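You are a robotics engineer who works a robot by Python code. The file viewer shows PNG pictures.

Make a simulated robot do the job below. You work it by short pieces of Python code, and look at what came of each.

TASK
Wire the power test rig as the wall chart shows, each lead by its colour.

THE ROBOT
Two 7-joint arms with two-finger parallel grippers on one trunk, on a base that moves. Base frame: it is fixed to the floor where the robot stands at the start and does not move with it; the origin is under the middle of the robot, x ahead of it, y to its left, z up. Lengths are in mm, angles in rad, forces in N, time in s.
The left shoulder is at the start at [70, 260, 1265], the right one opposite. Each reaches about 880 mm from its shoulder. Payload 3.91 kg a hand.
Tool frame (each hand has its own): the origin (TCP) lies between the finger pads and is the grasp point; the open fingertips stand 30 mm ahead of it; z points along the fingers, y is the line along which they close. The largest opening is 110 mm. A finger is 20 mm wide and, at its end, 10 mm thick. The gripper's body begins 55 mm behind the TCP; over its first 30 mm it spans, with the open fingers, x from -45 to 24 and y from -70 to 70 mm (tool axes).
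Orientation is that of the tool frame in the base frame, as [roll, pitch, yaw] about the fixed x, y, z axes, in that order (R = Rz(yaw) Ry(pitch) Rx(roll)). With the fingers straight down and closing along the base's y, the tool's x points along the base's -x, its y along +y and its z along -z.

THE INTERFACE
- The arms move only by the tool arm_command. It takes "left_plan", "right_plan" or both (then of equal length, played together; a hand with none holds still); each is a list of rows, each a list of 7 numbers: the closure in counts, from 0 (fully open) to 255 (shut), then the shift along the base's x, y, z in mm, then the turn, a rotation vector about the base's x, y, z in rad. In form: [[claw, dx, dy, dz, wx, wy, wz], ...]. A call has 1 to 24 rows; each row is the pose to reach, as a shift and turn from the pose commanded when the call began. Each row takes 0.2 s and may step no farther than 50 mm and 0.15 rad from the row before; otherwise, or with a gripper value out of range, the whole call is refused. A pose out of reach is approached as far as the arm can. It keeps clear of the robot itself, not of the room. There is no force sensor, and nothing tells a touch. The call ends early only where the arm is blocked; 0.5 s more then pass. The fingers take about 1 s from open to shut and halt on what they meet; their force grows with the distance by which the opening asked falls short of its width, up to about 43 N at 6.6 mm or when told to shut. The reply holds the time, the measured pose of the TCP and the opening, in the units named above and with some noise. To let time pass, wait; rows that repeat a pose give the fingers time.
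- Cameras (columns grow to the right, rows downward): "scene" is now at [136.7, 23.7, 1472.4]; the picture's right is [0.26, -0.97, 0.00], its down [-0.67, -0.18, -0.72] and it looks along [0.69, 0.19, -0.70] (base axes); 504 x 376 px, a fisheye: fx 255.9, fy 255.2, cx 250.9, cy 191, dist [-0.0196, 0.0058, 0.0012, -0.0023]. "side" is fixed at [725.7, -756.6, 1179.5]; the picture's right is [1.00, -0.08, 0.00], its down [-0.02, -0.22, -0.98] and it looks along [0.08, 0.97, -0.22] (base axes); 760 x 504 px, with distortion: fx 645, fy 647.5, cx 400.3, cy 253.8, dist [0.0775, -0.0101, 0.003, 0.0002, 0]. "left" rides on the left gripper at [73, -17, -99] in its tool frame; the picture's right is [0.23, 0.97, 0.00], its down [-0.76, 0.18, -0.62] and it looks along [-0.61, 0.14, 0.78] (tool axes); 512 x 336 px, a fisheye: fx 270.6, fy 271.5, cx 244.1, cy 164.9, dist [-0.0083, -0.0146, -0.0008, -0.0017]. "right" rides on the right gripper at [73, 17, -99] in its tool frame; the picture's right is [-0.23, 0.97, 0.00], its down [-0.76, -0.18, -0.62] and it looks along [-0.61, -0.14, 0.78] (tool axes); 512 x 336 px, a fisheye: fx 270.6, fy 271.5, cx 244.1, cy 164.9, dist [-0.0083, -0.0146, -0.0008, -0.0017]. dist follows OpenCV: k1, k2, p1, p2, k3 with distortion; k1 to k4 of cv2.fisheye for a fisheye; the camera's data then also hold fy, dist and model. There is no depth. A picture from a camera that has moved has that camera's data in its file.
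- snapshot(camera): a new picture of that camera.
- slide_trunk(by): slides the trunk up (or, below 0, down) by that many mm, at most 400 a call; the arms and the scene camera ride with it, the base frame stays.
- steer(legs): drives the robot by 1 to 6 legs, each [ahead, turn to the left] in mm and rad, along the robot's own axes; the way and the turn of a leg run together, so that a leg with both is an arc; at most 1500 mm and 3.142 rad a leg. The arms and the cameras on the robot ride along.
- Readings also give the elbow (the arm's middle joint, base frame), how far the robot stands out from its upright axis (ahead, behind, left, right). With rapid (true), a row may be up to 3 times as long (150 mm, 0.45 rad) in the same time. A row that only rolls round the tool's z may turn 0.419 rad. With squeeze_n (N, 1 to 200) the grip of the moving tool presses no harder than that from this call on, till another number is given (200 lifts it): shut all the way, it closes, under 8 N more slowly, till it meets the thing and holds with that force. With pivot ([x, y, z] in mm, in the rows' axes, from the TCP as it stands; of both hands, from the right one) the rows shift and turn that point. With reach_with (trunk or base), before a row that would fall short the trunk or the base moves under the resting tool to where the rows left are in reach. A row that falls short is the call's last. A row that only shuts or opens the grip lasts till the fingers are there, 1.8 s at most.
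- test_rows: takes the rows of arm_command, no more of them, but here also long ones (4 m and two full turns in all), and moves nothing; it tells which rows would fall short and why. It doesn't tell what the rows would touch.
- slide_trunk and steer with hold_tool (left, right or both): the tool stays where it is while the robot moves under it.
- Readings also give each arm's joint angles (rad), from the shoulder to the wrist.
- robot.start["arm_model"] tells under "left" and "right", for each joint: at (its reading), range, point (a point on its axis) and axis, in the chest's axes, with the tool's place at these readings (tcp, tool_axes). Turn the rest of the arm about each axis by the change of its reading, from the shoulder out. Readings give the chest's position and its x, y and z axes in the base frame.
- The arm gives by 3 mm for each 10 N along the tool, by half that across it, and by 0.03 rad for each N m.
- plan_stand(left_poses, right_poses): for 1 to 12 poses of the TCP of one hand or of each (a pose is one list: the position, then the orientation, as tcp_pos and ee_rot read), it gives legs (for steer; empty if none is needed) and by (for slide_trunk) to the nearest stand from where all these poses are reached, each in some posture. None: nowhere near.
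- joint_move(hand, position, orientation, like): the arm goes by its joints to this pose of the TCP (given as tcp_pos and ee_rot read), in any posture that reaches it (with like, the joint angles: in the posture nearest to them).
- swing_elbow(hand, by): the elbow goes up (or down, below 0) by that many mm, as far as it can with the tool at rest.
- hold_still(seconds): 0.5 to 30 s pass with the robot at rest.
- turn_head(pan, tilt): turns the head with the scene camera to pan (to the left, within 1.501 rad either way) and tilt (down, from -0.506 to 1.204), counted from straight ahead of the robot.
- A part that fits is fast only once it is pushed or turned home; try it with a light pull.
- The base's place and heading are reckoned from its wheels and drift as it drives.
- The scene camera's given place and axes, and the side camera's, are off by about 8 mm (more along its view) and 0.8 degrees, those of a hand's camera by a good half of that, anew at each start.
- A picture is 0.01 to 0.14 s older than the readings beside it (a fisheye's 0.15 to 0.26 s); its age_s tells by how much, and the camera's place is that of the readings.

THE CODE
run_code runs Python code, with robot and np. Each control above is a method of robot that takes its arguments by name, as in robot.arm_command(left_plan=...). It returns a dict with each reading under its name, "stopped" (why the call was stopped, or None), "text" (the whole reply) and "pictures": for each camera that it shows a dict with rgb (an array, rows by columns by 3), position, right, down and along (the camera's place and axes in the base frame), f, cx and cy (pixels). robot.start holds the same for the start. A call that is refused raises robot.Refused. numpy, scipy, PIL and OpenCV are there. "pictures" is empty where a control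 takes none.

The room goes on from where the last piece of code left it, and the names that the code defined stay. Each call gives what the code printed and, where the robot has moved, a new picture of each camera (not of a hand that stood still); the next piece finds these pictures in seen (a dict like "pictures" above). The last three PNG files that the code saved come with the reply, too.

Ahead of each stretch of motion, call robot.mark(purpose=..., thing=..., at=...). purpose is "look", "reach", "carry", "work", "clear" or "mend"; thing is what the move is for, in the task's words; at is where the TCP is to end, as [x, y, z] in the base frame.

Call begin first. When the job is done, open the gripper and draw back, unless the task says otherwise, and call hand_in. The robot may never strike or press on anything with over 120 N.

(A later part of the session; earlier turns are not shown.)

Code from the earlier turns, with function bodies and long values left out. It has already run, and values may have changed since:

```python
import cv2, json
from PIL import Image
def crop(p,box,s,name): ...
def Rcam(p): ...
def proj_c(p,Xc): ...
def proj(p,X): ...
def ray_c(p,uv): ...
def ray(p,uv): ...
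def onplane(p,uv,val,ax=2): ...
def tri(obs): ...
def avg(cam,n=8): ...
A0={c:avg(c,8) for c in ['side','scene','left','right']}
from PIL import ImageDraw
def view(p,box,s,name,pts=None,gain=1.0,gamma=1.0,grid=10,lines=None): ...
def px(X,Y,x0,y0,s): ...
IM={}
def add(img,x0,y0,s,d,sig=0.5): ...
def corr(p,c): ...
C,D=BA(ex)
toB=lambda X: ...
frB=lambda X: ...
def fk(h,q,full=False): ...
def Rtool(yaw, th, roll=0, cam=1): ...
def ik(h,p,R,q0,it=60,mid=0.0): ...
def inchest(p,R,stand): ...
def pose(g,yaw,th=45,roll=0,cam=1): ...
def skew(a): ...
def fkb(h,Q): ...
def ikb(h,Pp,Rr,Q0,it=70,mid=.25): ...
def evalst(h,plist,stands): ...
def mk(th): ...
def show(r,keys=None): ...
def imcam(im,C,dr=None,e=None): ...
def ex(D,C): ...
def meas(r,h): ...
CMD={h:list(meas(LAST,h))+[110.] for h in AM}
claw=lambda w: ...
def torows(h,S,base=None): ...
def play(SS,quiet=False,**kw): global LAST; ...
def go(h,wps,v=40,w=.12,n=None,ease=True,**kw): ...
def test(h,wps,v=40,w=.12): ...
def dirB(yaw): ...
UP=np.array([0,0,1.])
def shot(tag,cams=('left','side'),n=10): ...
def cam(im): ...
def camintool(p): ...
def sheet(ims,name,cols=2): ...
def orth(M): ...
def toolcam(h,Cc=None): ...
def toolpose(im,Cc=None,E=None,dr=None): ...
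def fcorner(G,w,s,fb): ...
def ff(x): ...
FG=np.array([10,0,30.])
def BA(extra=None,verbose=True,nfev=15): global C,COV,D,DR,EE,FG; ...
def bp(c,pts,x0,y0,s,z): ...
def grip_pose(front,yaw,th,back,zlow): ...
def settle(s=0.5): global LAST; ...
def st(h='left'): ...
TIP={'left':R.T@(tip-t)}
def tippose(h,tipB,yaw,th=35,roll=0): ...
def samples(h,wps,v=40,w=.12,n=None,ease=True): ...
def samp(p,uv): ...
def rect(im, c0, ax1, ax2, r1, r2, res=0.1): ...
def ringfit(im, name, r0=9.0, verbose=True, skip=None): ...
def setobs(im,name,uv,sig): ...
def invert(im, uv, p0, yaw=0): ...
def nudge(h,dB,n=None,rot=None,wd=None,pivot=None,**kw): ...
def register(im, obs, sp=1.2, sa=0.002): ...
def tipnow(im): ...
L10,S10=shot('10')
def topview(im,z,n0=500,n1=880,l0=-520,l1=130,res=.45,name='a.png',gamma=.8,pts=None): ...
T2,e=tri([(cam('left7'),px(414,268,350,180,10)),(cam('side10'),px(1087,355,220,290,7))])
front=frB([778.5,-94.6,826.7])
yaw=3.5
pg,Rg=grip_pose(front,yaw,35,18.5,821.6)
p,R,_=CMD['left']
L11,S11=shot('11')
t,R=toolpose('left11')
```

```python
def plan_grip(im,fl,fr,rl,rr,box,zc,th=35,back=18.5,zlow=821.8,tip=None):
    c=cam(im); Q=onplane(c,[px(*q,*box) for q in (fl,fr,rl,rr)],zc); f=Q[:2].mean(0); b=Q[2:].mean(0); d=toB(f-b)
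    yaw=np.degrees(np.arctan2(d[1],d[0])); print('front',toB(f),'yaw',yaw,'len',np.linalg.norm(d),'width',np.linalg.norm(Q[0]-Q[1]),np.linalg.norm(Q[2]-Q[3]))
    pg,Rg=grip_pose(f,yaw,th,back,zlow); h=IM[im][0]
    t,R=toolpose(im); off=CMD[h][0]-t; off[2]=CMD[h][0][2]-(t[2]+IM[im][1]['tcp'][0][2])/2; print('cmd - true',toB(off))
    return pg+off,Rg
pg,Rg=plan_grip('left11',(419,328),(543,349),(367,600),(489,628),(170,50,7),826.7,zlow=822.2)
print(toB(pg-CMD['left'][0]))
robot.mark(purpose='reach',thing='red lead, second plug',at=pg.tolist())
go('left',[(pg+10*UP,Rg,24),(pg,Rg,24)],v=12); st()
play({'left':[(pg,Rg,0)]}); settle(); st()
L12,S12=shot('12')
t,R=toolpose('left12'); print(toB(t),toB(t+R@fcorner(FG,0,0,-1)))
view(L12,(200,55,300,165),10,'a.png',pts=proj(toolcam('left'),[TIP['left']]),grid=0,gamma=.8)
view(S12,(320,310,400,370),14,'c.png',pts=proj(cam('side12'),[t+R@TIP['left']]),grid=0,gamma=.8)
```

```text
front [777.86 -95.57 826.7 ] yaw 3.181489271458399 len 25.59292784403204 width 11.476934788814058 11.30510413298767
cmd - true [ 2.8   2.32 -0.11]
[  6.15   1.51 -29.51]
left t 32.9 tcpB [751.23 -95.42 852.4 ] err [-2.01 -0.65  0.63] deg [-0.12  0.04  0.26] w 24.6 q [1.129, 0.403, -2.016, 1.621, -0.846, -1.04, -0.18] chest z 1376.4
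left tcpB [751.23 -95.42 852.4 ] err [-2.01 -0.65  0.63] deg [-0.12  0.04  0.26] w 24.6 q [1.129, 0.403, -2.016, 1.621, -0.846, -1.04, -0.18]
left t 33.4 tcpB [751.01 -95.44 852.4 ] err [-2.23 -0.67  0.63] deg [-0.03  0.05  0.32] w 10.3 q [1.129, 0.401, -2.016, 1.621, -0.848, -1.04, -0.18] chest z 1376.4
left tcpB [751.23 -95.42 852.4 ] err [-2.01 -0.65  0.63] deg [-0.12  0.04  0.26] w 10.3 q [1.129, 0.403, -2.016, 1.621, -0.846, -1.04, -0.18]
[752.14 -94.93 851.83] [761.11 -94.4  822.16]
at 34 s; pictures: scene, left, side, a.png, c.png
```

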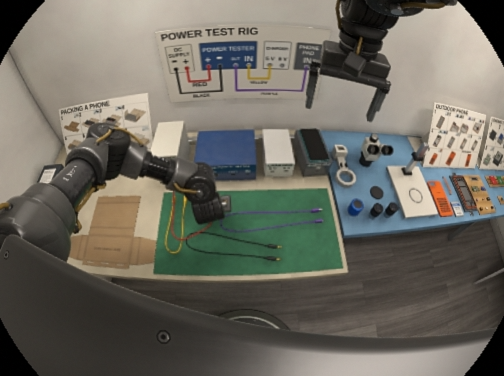

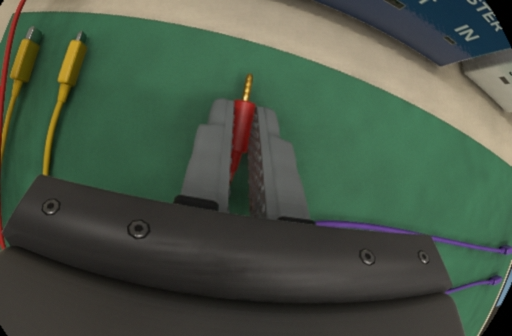

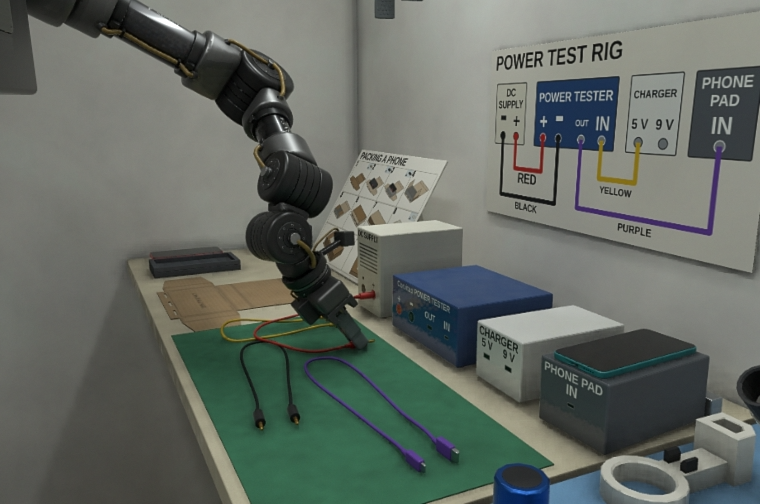

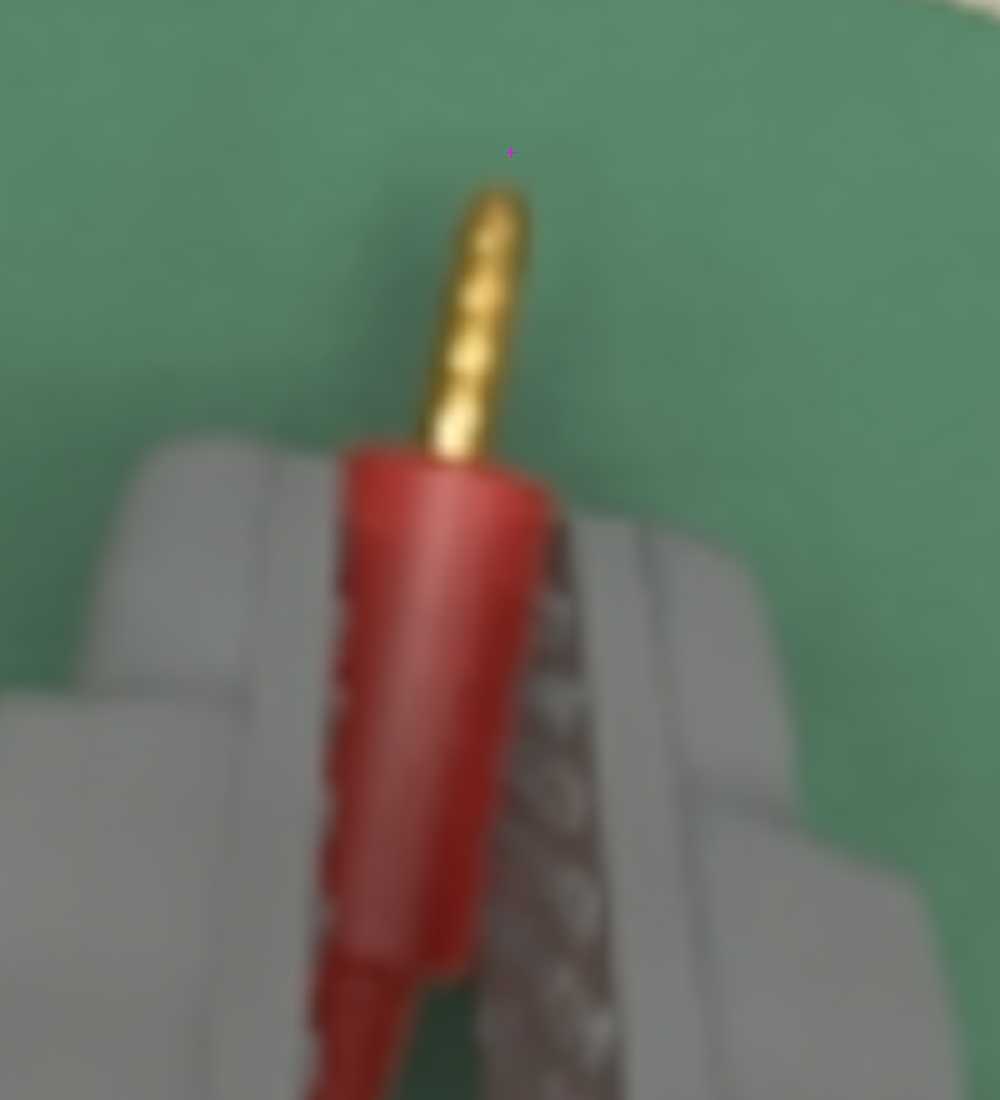

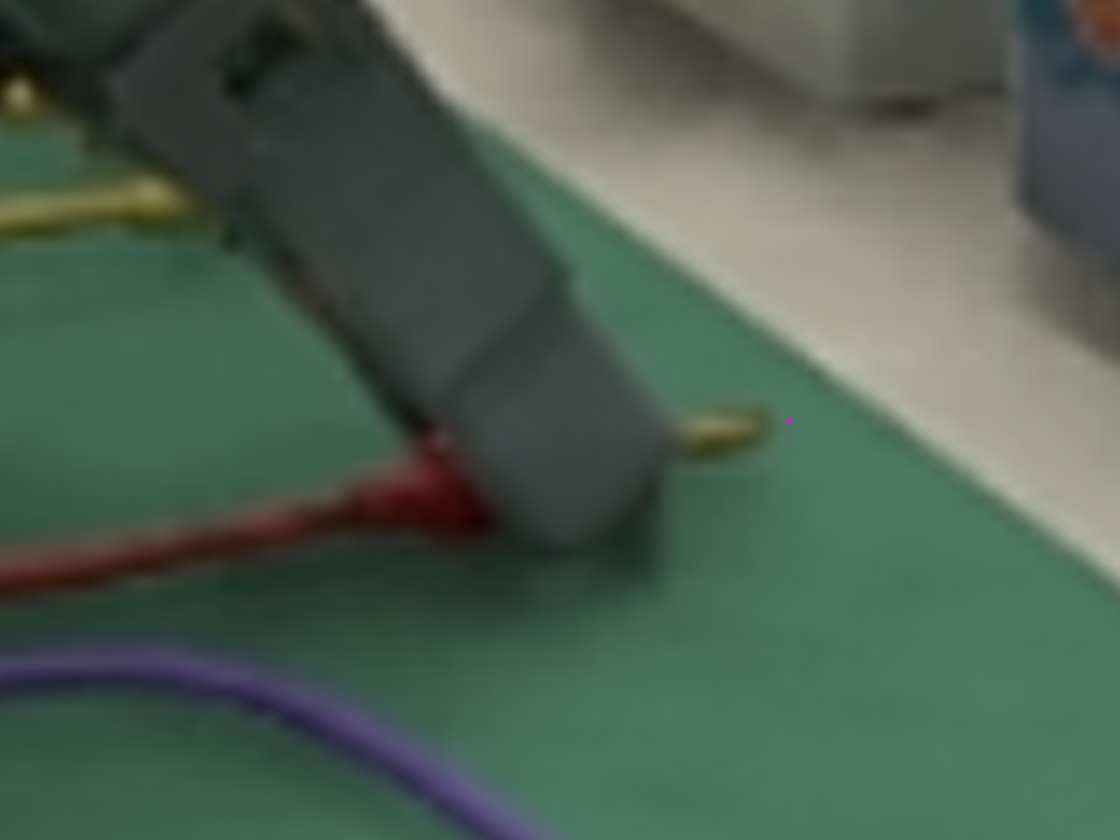

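```python
def tip_from_image(h,uv,th=35,hgt=None):
    # tip in the tool frame, from its pixel and its height under the TCP (plug level)
    tc=toolcam(h); r=ray(tc,uv)[0]; up=np.array([np.sin(np.radians(th)),0,-np.cos(np.radians(th))])
    return tc['position']+r*(hgt-tc['position']@up)/(r@up)
up35=np.array([np.sin(np.radians(35)),0,-np.cos(np.radians(35))]); print(TIP['left']@up35)
TIP['left']=tip_from_image('left',px(503,183,200,55,10),35,826.6-852.0); print(TIP)
def cmdoff(im):
    h=IM[im][0]; t,R=toolpose(im); return IM[im][1]['cmd'][0]-(t+IM[im][1]['tcp'][0])/2
off=cmdoff('left12'); print(toB(off))
tp=toB(D['Tp'])
def tw(h,tipB,yaw,th=35,roll=0,wd=0,off=0):
    p,R=tippose(h,tipB,yaw,th,roll); return (p+off,R,wd)
robot.mark(purpose='carry',thing='red lead, second plug, to power tester +',at=tippose('left',tp+[16,0,0],0)[0].tolist())
go('left',[(CMD['left'][0]+frB([3,3,18]),None,0),tw('left',tp+[-30,-4,0],0.5,off=off),tw('left',tp+[-7,0,0],0,off=off)],v=18)
settle(); st(); L13,S13=shot('13')
register('left13',{n:(ringfit('left13',n,8.5),.15) for n in ['Tp','Tm']})
T=tipnow('left13'); print('tip-socket',toB(T-D['Tp']))
view(L13,(205,25,345,125),9,'a.png',pts=proj(cam('left13'),[T,D['Tp'],D['Tm']]),grid=0,gamma=.7)
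view(S13,(362,293,417,326),22,'c.png',pts=proj(cam('side13'),[T,D['Tp']]),grid=0,gamma=.8,gain=1.4)
```

```text
-25.468830695825567
{'left': array([20.68, -0.01, 45.49])}
[ 1.55  0.41 -0.35]
left t 35.8 tcpB [808.2  -53.76 884.2 ] err [-0.37 -0.98  1.16] deg [0.12 0.05 0.17] w 10.3 q [1.255, 0.534, -2.089, 1.63, -0.658, -0.887, -0.414] chest z 1378.7
left tcpB [808.16 -53.85 884.2 ] err [-0.41 -1.07  1.16] deg [0.03 0.05 0.11] w 10.3 q [1.255, 0.534, -2.089, 1.63, -0.658, -0.887, -0.414]
left13 Tp uv [252.42  64.25] shift l,z [0.36 2.72] r [ 8.89 -0.32  0.23] res 0.18
left13 Tm uv [326.52  83.63] shift l,z [1.11 2.14] r [8.09 0.07 0.08] res 0.3
left13 reg [-0.1   0.94 -0.26] [-0.01  0.03 -0.07] res [[-0.04, 0.1], [0.05, -0.1]]
tip-socket [-5.15  0.47  0.11]
at 36 s; pictures: scene, left, side, a.png, c.png
```

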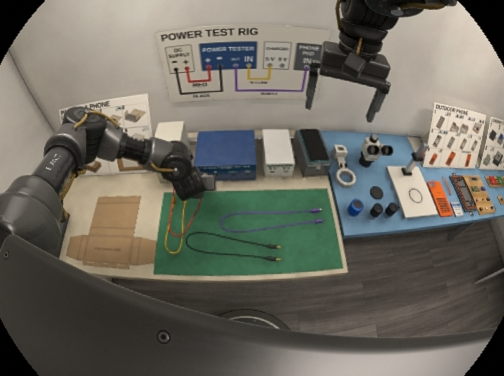

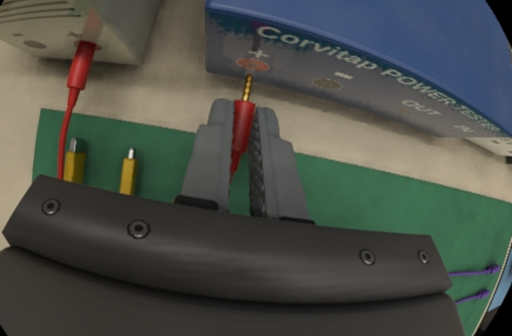

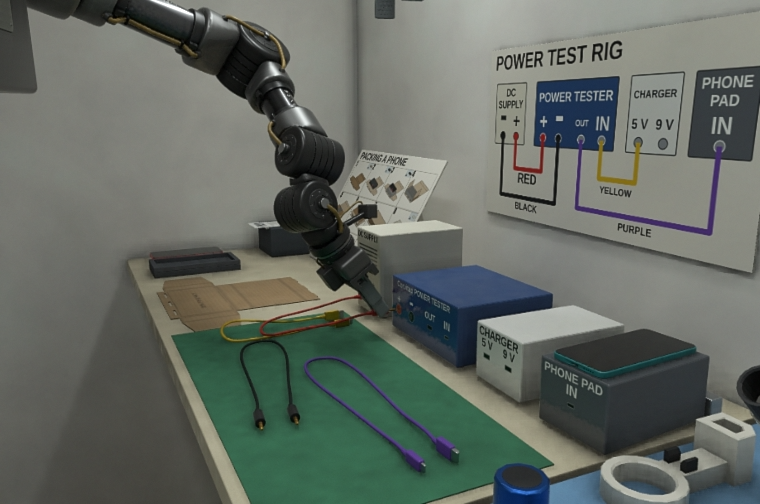

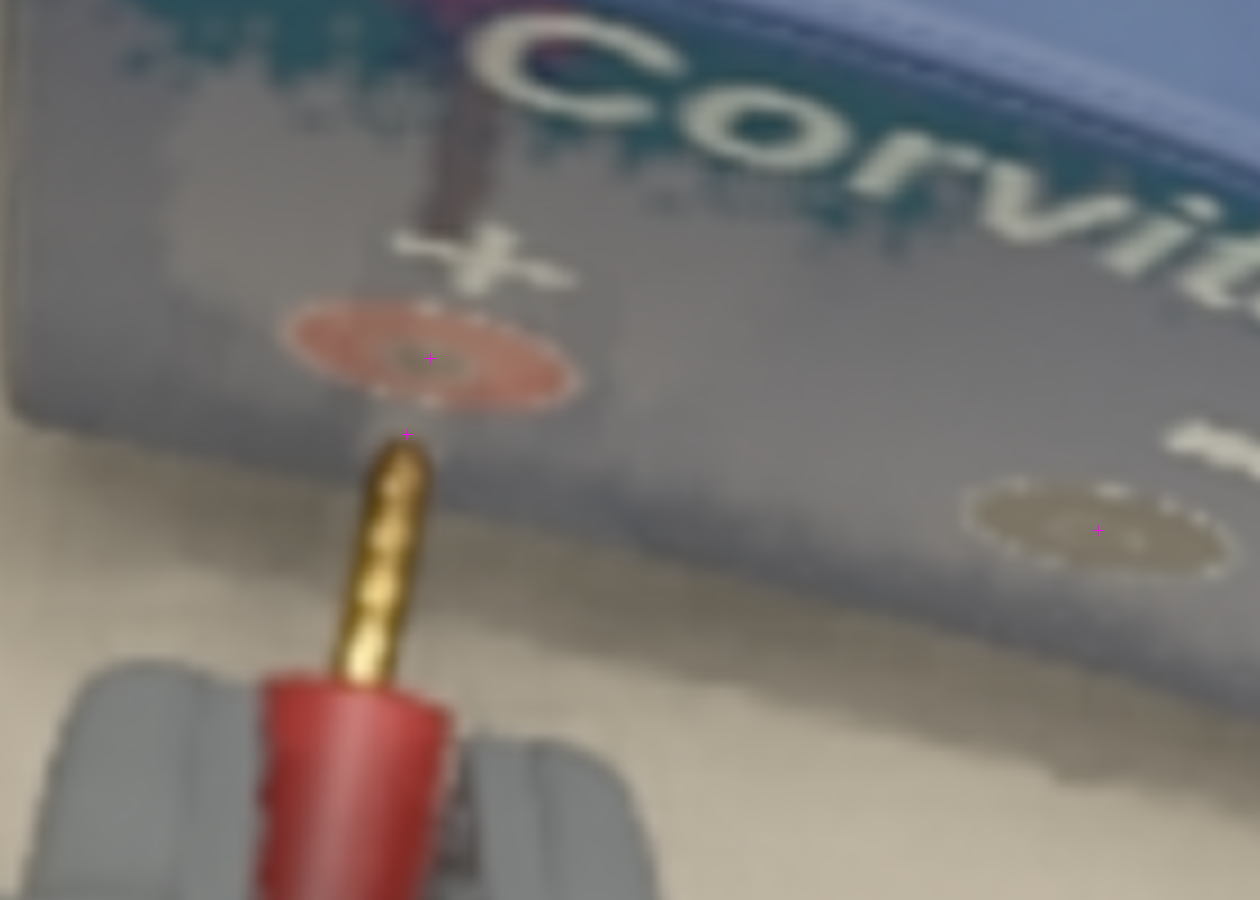

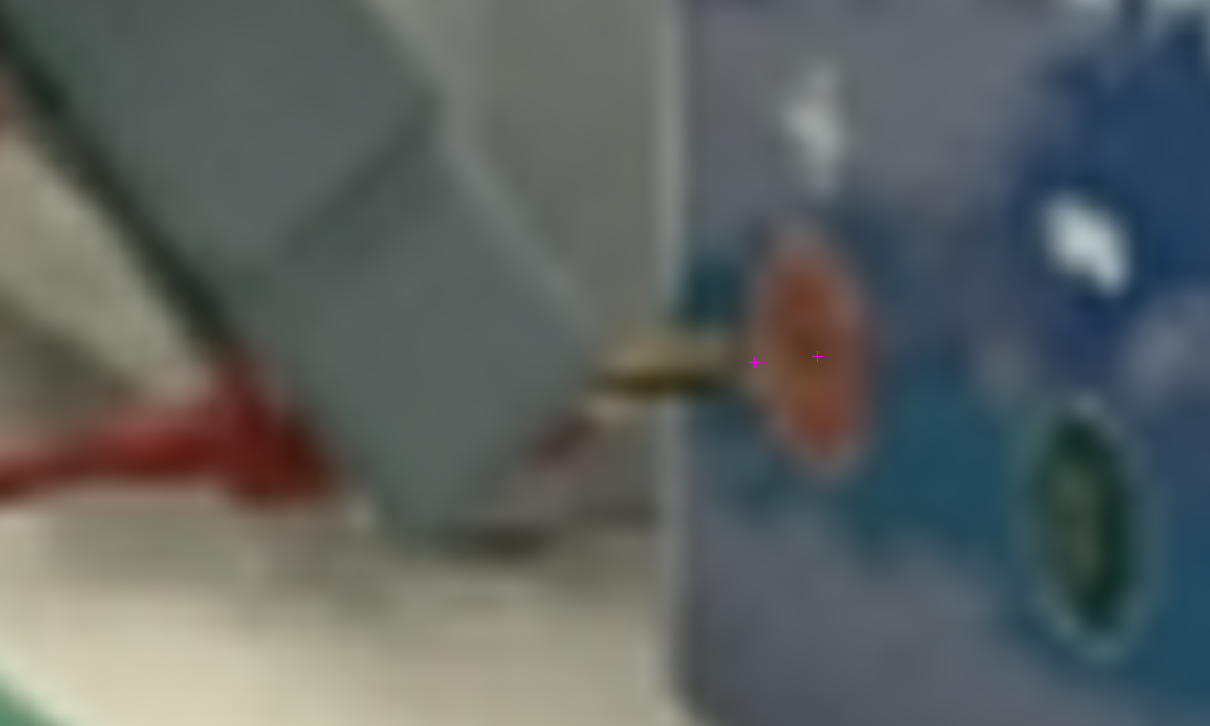

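```python
def shiftrows(h,ds,wd=0,**kw):
    p,R,_=CMD[h]; return play({h:[(p+frB(d),R,wd) for d in ds]},**kw)
robot.mark(purpose='work',thing='red lead, second plug, into power tester +',at=(CMD['left'][0]+frB([21,-.45,0])).tolist())
shiftrows('left',[[2,-.45,0],[4.5,-.45,0],[7,-.45,0],[10,-.45,0]]); settle(); st()
L14,S14=shot('14')
register('left14',{n:(ringfit('left14',n,8.5),.15) for n in ['Tp','Tm']})
T=tipnow('left14'); d=toB(T-D['Tp']); print('tip-socket',d)
view(L14,(205,45,345,125),9,'b.png',pts=proj(cam('left14'),[T,D['Tp'],D['Tm']]),grid=0,gamma=.7)
if d[0]>3.8 and abs(d[1])<.7:
    nudge('left',[16.1-d[0]+5.0,0,0],n=6); settle(); st()
    L15,S15=shot('15')
    register('left15',{n:(ringfit('left15',n,8.2),.15) for n in ['Tm']})
    T=tipnow('left15'); print('tip-socket',toB(T-D['Tp']))
    view(L15,(205,65,345,145),9,'a.png',pts=proj(cam('left15'),[T,D['Tp'],D['Tm']]),grid=0,gamma=.7)
    view(S15,(362,293,417,326),22,'c.png',grid=0,gamma=.8,gain=1.4)
```

```text
left t 37.5 tcpB [817.54 -53.9  883.  ] err [-1.03 -0.67 -0.04] deg [ 0.07 -0.12  0.31] w 10.3 q [1.257, 0.527, -2.087, 1.597, -0.644, -0.862, -0.433] chest z 1378.5
left tcpB [817.63 -53.93 882.8 ] err [-0.94 -0.71 -0.24] deg [ 0.12 -0.24  0.35] w 10.3 q [1.257, 0.527, -2.089, 1.597, -0.644, -0.866, -0.433]
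left14 Tp uv [249.31  79.08] shift l,z [-0.73  4.  ] r [ 8.34 -0.08 -0.23] res 0.24
left14 Tm uv [324.59  98.14] shift l,z [0.3  3.05] r [ 8.42 -0.33 -0.39] res 0.34
left14 reg [-1.25  0.92 -0.5 ] [-0.01  0.02 -0.12] res [[-0.06, 0.14], [0.07, -0.14]]
tip-socket [ 3.76  0.29 -0.53]
at 38 s; pictures: scene, left, side, b.png
```

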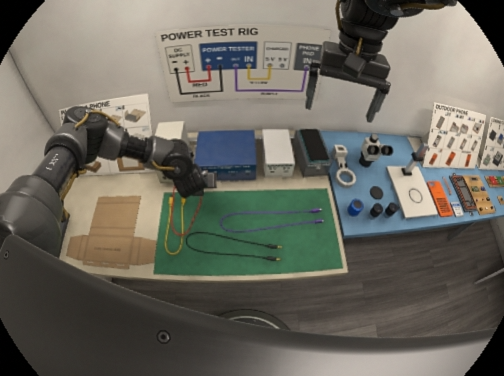

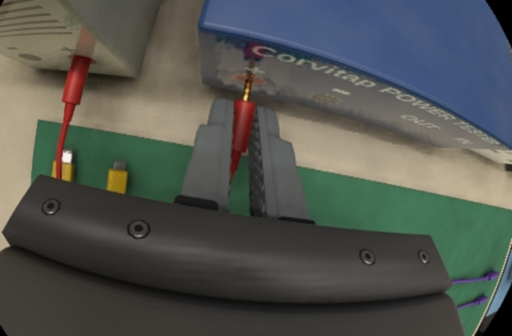

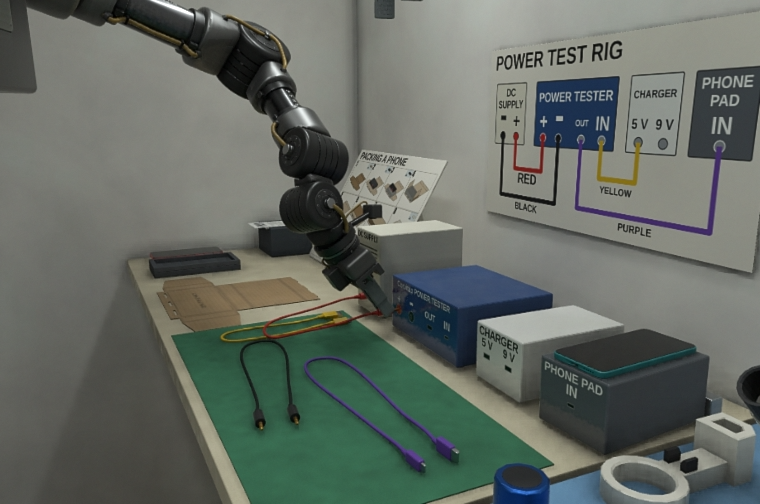

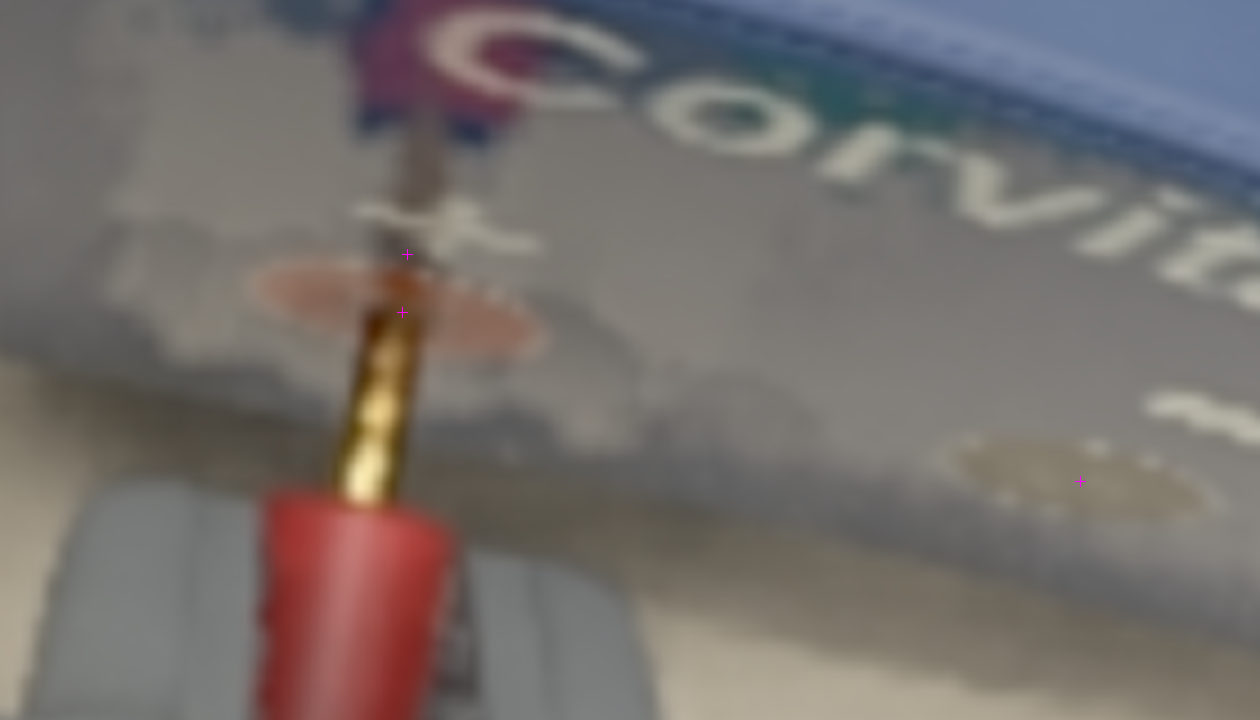

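```python
nudge('left',[17.0,0,0.3],n=6); settle(); st()
L15,S15=shot('15')
register('left15',{n:(ringfit('left15',n,8.2),.15) for n in ['Tm']})
T=tipnow('left15'); print('tip-socket',toB(T-D['Tp']))
view(L15,(205,65,345,145),9,'a.png',pts=proj(cam('left15'),[T,D['Tp'],D['Tm']]),grid=0,gamma=.7)
view(S15,(210,280,420,360),7,'c.png',grid=0,gamma=.8,gain=1.1)
view(L14,(35,130,155,210),10,'b.png',grid=0,gamma=.7)
```

```text
left t 39.8 tcpB [829.88 -52.24 884.8 ] err [-5.69  0.99  1.46] deg [0.12 0.39 0.12] w 10.3 q [1.264, 0.52, -2.082, 1.548, -0.637, -0.812, -0.461] chest z 1379.4
left tcpB [829.88 -52.24 884.8 ] err [-5.69  0.99  1.46] deg [0.22 0.57 0.07] w 10.3 q [1.264, 0.52, -2.082, 1.546, -0.639, -0.81, -0.461]
left15 Tm uv [320.35 119.54] shift l,z [-0.29 -0.71] r [ 8.26 -0.21  0.77] res 0.55
left15 reg [ 0.02 -0.11 -0.03] [ 0.  0. -0.] res [[0.0, -0.0]]
tip-socket [16.46  0.23  0.8 ]
at 40 s; pictures: scene, left, side, a.png, c.png, b.png
```

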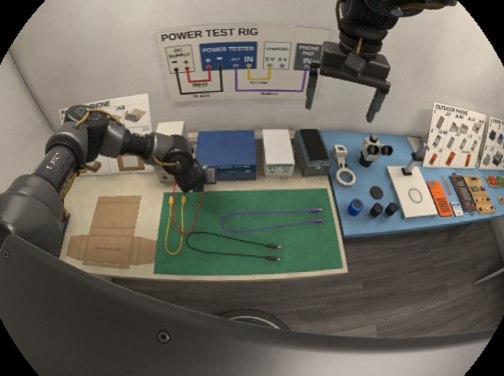

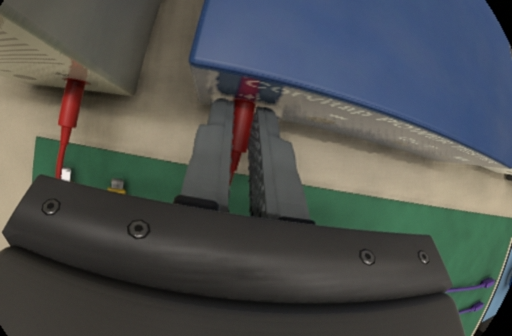

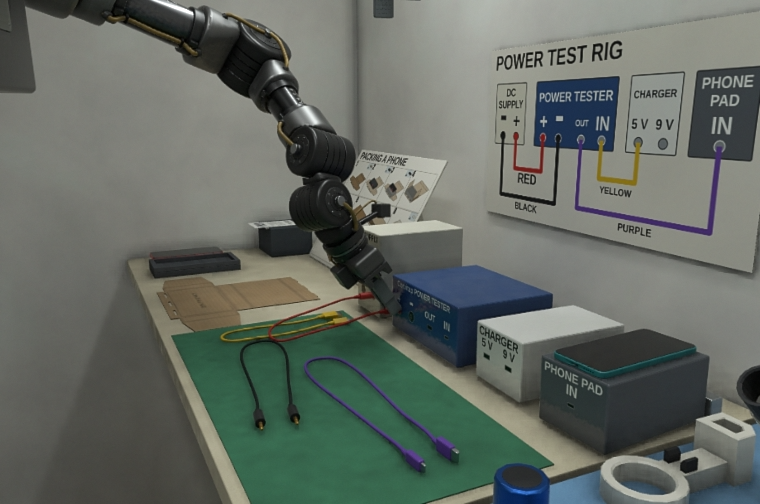

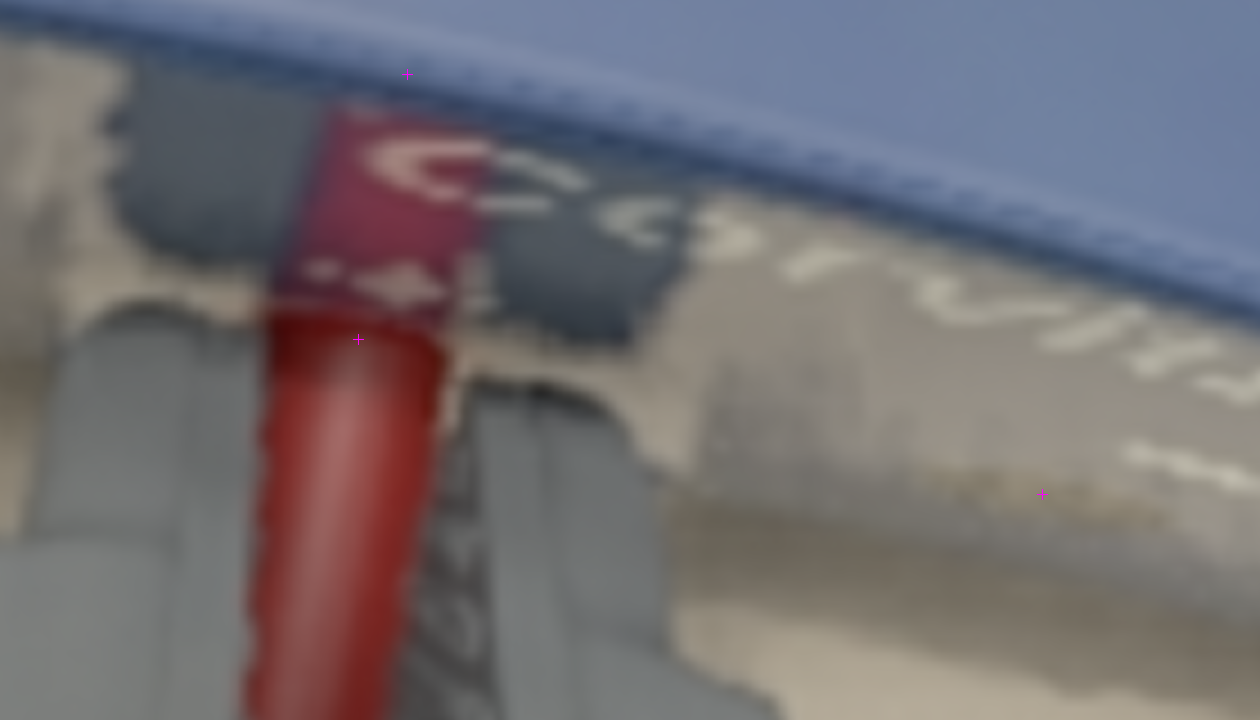

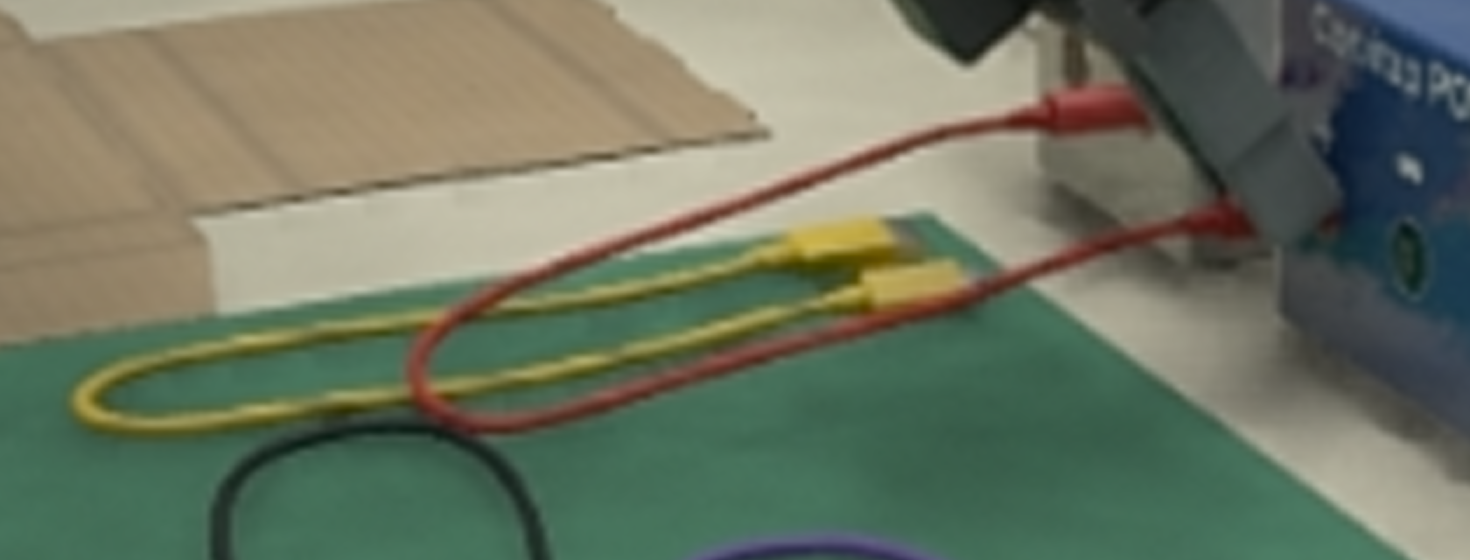

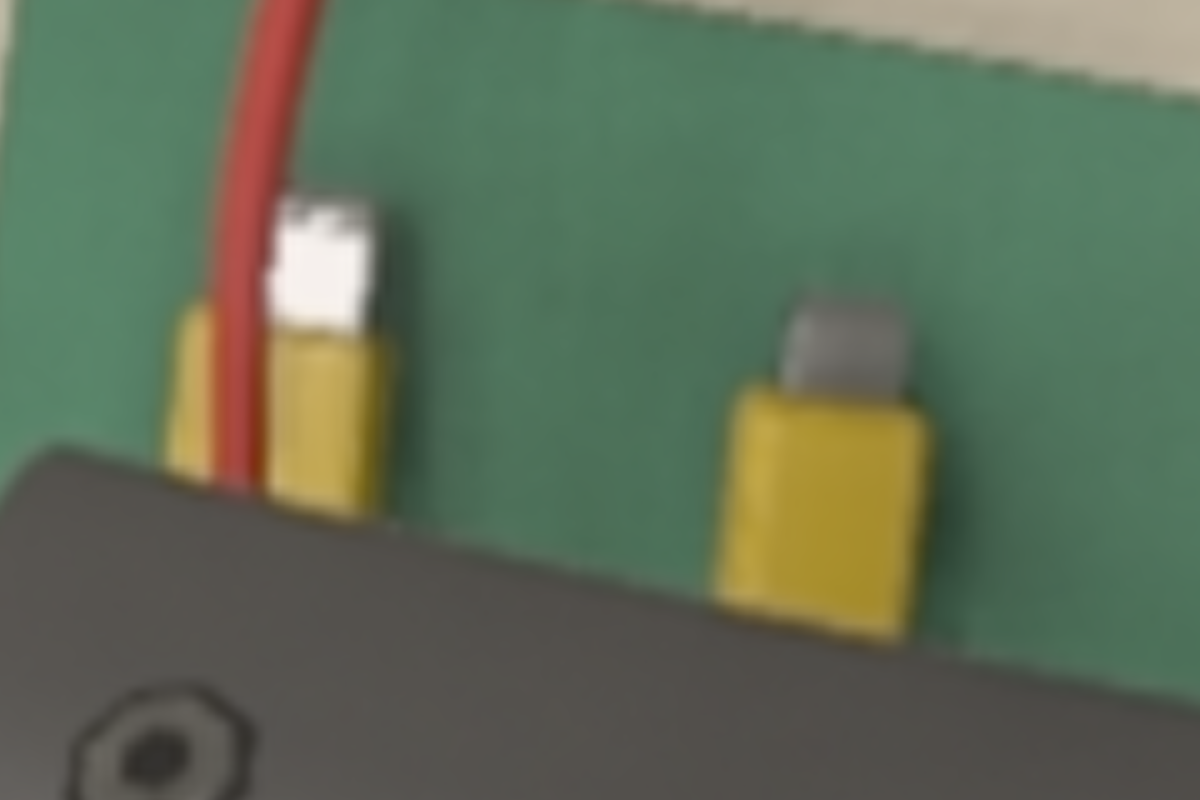

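```python
def imshift(p,q,box):
    x0,y0,x1,y1=box; a=p['rgbf'][y0:y1,x0:x1].mean(2).astype(np.float32); b=q['rgbf'][y0:y1,x0:x1].mean(2).astype(np.float32)
    w=np.eye(2,3,dtype=np.float32); cc,w=cv2.findTransformECC(a,b,w,cv2.MOTION_TRANSLATION,(3,100,1e-6),None,3); return w[:,2],cc
nudge('left',[-6.5,0,0],n=2); settle(); st()
L16,S16=shot('16')
print('panel',imshift(L15,L16,(200,55,330,100)),'plug',imshift(L15,L16,(228,100,262,160)))
sheet([view(L15,(220,75,275,120),14,None,grid=0,gamma=.7),view(L16,(220,75,275,120),14,None,grid=0,gamma=.7)],'a.png')
view(S16,(290,295,370,340),16,'c.png',grid=0,gamma=.8,gain=1.1)
SC16,=shot('16',('scene',)); topview('scene16',826,l0=-200,n0=550,res=.3,name='b.png')
```

```text
left t 41.0 tcpB [829.62 -52.35 884.5 ] err [0.55 0.88 1.16] deg [ 0.07 -0.18  0.26] w 10.3 q [1.26, 0.522, -2.082, 1.559, -0.637, -0.834, -0.456] chest z 1379.0
left tcpB [829.53 -52.31 884.5 ] err [0.46 0.92 1.16] deg [ 0.17 -0.18  0.26] w 10.3 q [1.26, 0.522, -2.082, 1.559, -0.634, -0.834, -0.457]
panel (array([ 0.32, -1.35], dtype=float32), 0.95868689153645) plug (array([ 0.07, -0.12], dtype=float32), 0.9942444306576812)
at 42 s; pictures: scene, side, a.png, c.png, b.png
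```

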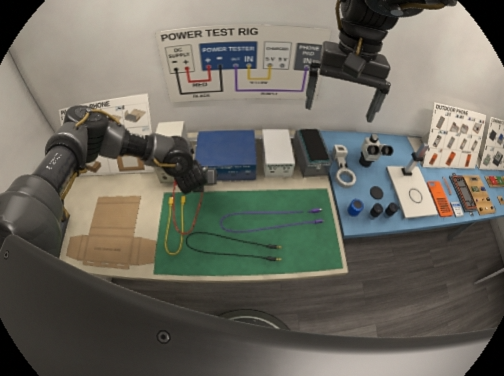

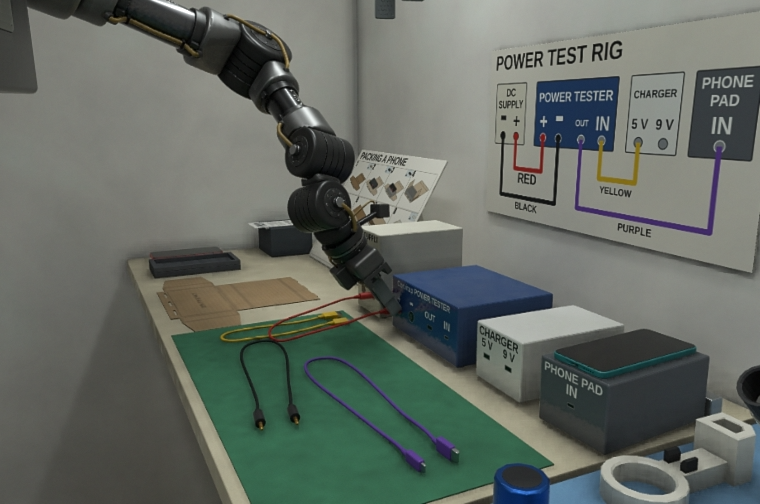

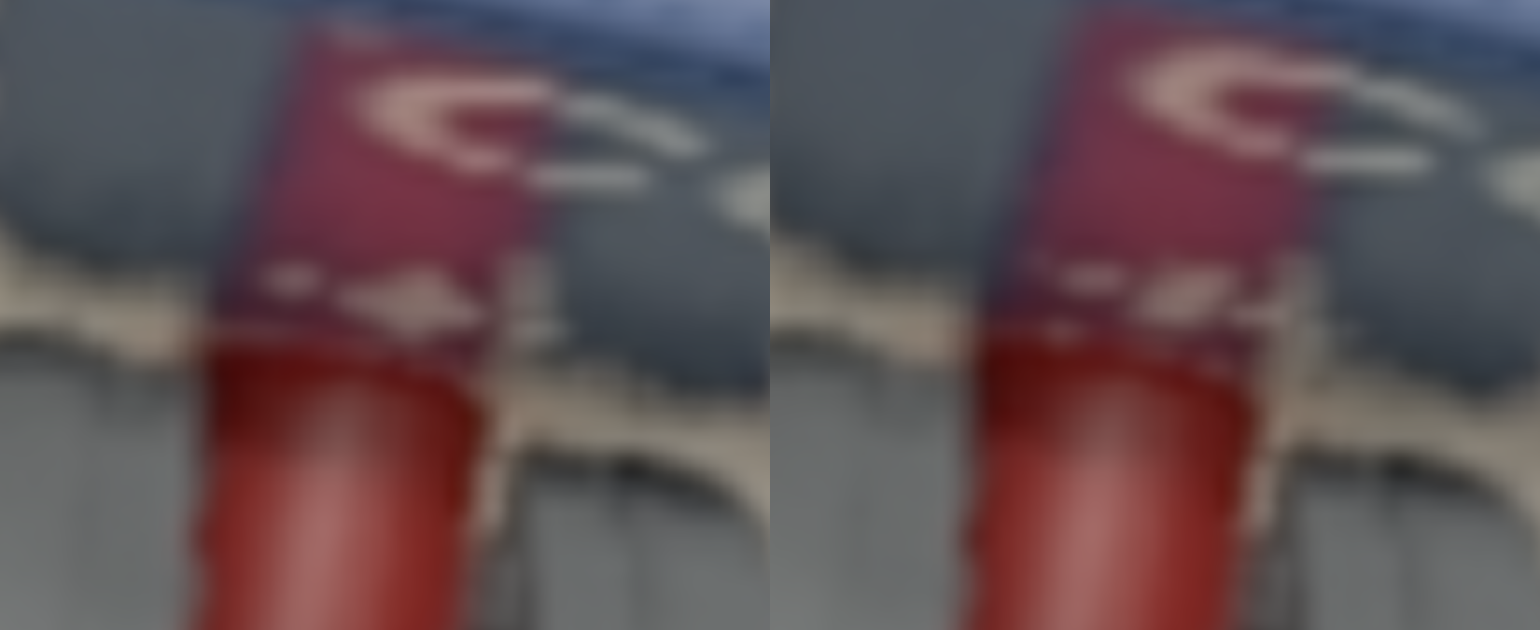

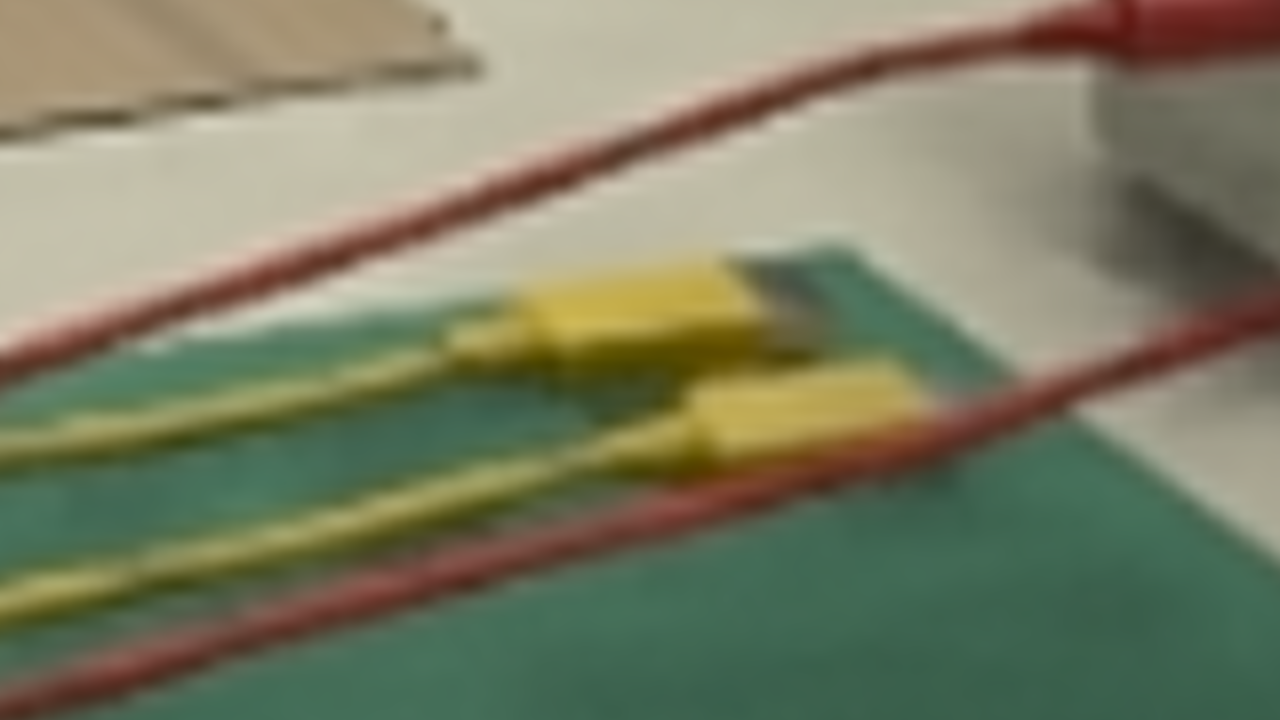

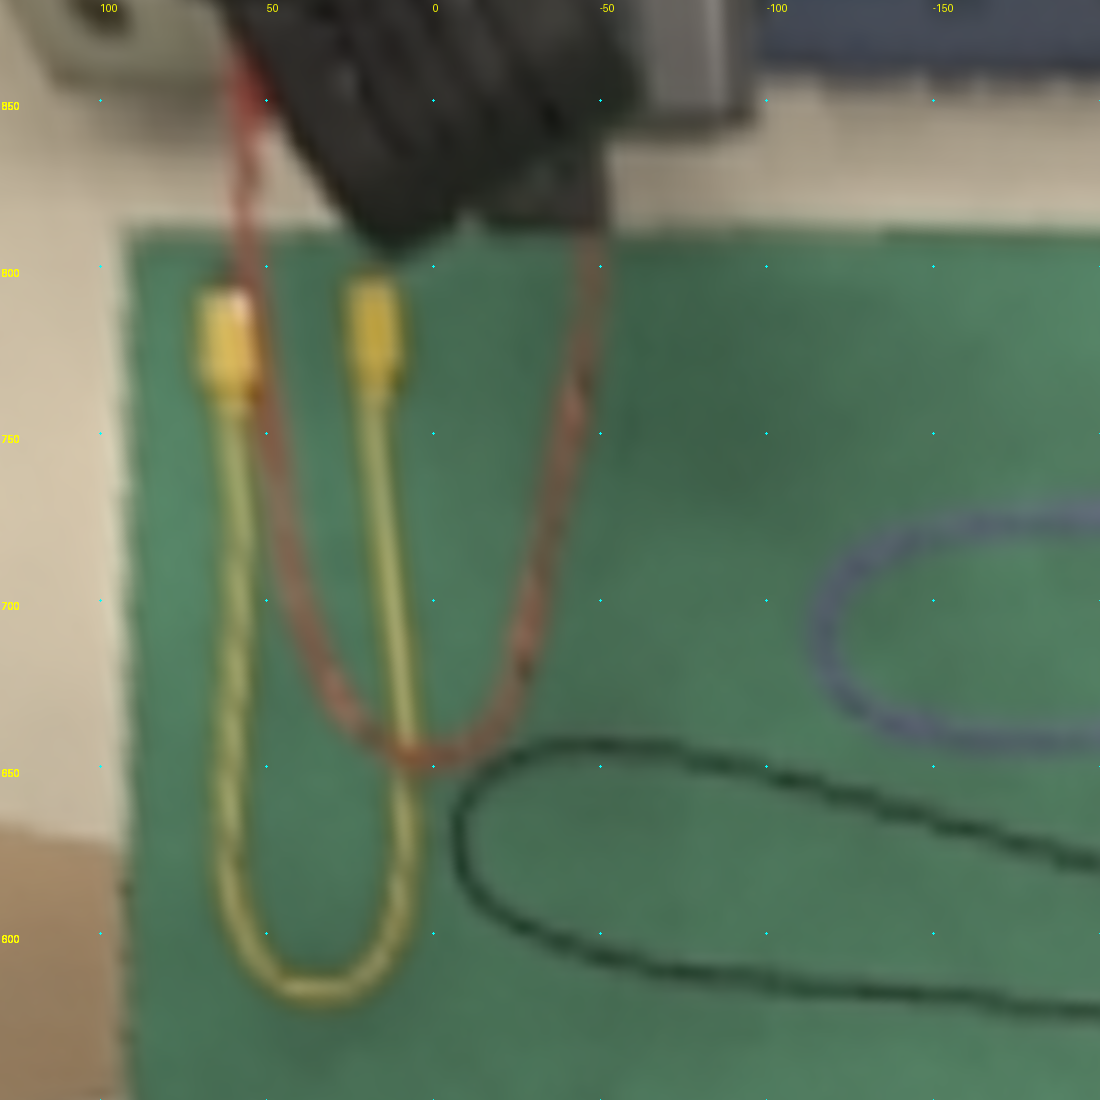

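```python
pAf=D['pA']+12.5*dirB(-83)
pg,Rg=grip_pose(pAf,-83,35,19,821.8)
p,R,_=CMD['left']
pre=pg+42*UP+frB([6,3,0])
mid=(frB([745,-230,935]),Rtool(-42,35),34)
wps=[(p-35*R[:,2],R,24),mid,(pre,Rg,40)]
test('left',wps+[(pg,Rg,30)])
robot.mark(purpose='clear',thing='red lead, second plug',at=(p-35*R[:,2]).tolist())
play({'left':[(p+frB([1,0,0]),R,24)]},quiet=True)
robot.mark(purpose='reach',thing='purple lead, large plug',at=pg.tolist())
go('left',wps,v=35)
settle(); st(); L17,S17=shot('17')
view(L17,(160,50,340,200),7,'a.png',grid=0,gamma=.8)
view(S17,(370,380,490,490),10,'c.png',grid=0,gamma=.8)
```

```text
17 every row is in reach
left t 46.6 tcpB [ 725.86 -416.43  894.  ] err [-0.65 -3.03  0.52] deg [-0.01  0.03  0.16] w 40.4 q [1.265, -0.086, -2.155, 1.061, -0.333, -0.026, -1.559] chest z 1379.6
left tcpB [ 726.03 -416.28  894.1 ] err [-0.48 -2.88  0.62] deg [-0.01  0.03  0.28] w 40.4 q [1.265, -0.086, -2.155, 1.063, -0.333, -0.028, -1.559]
at 47 s; pictures: scene, left, side, a.png, c.png
```

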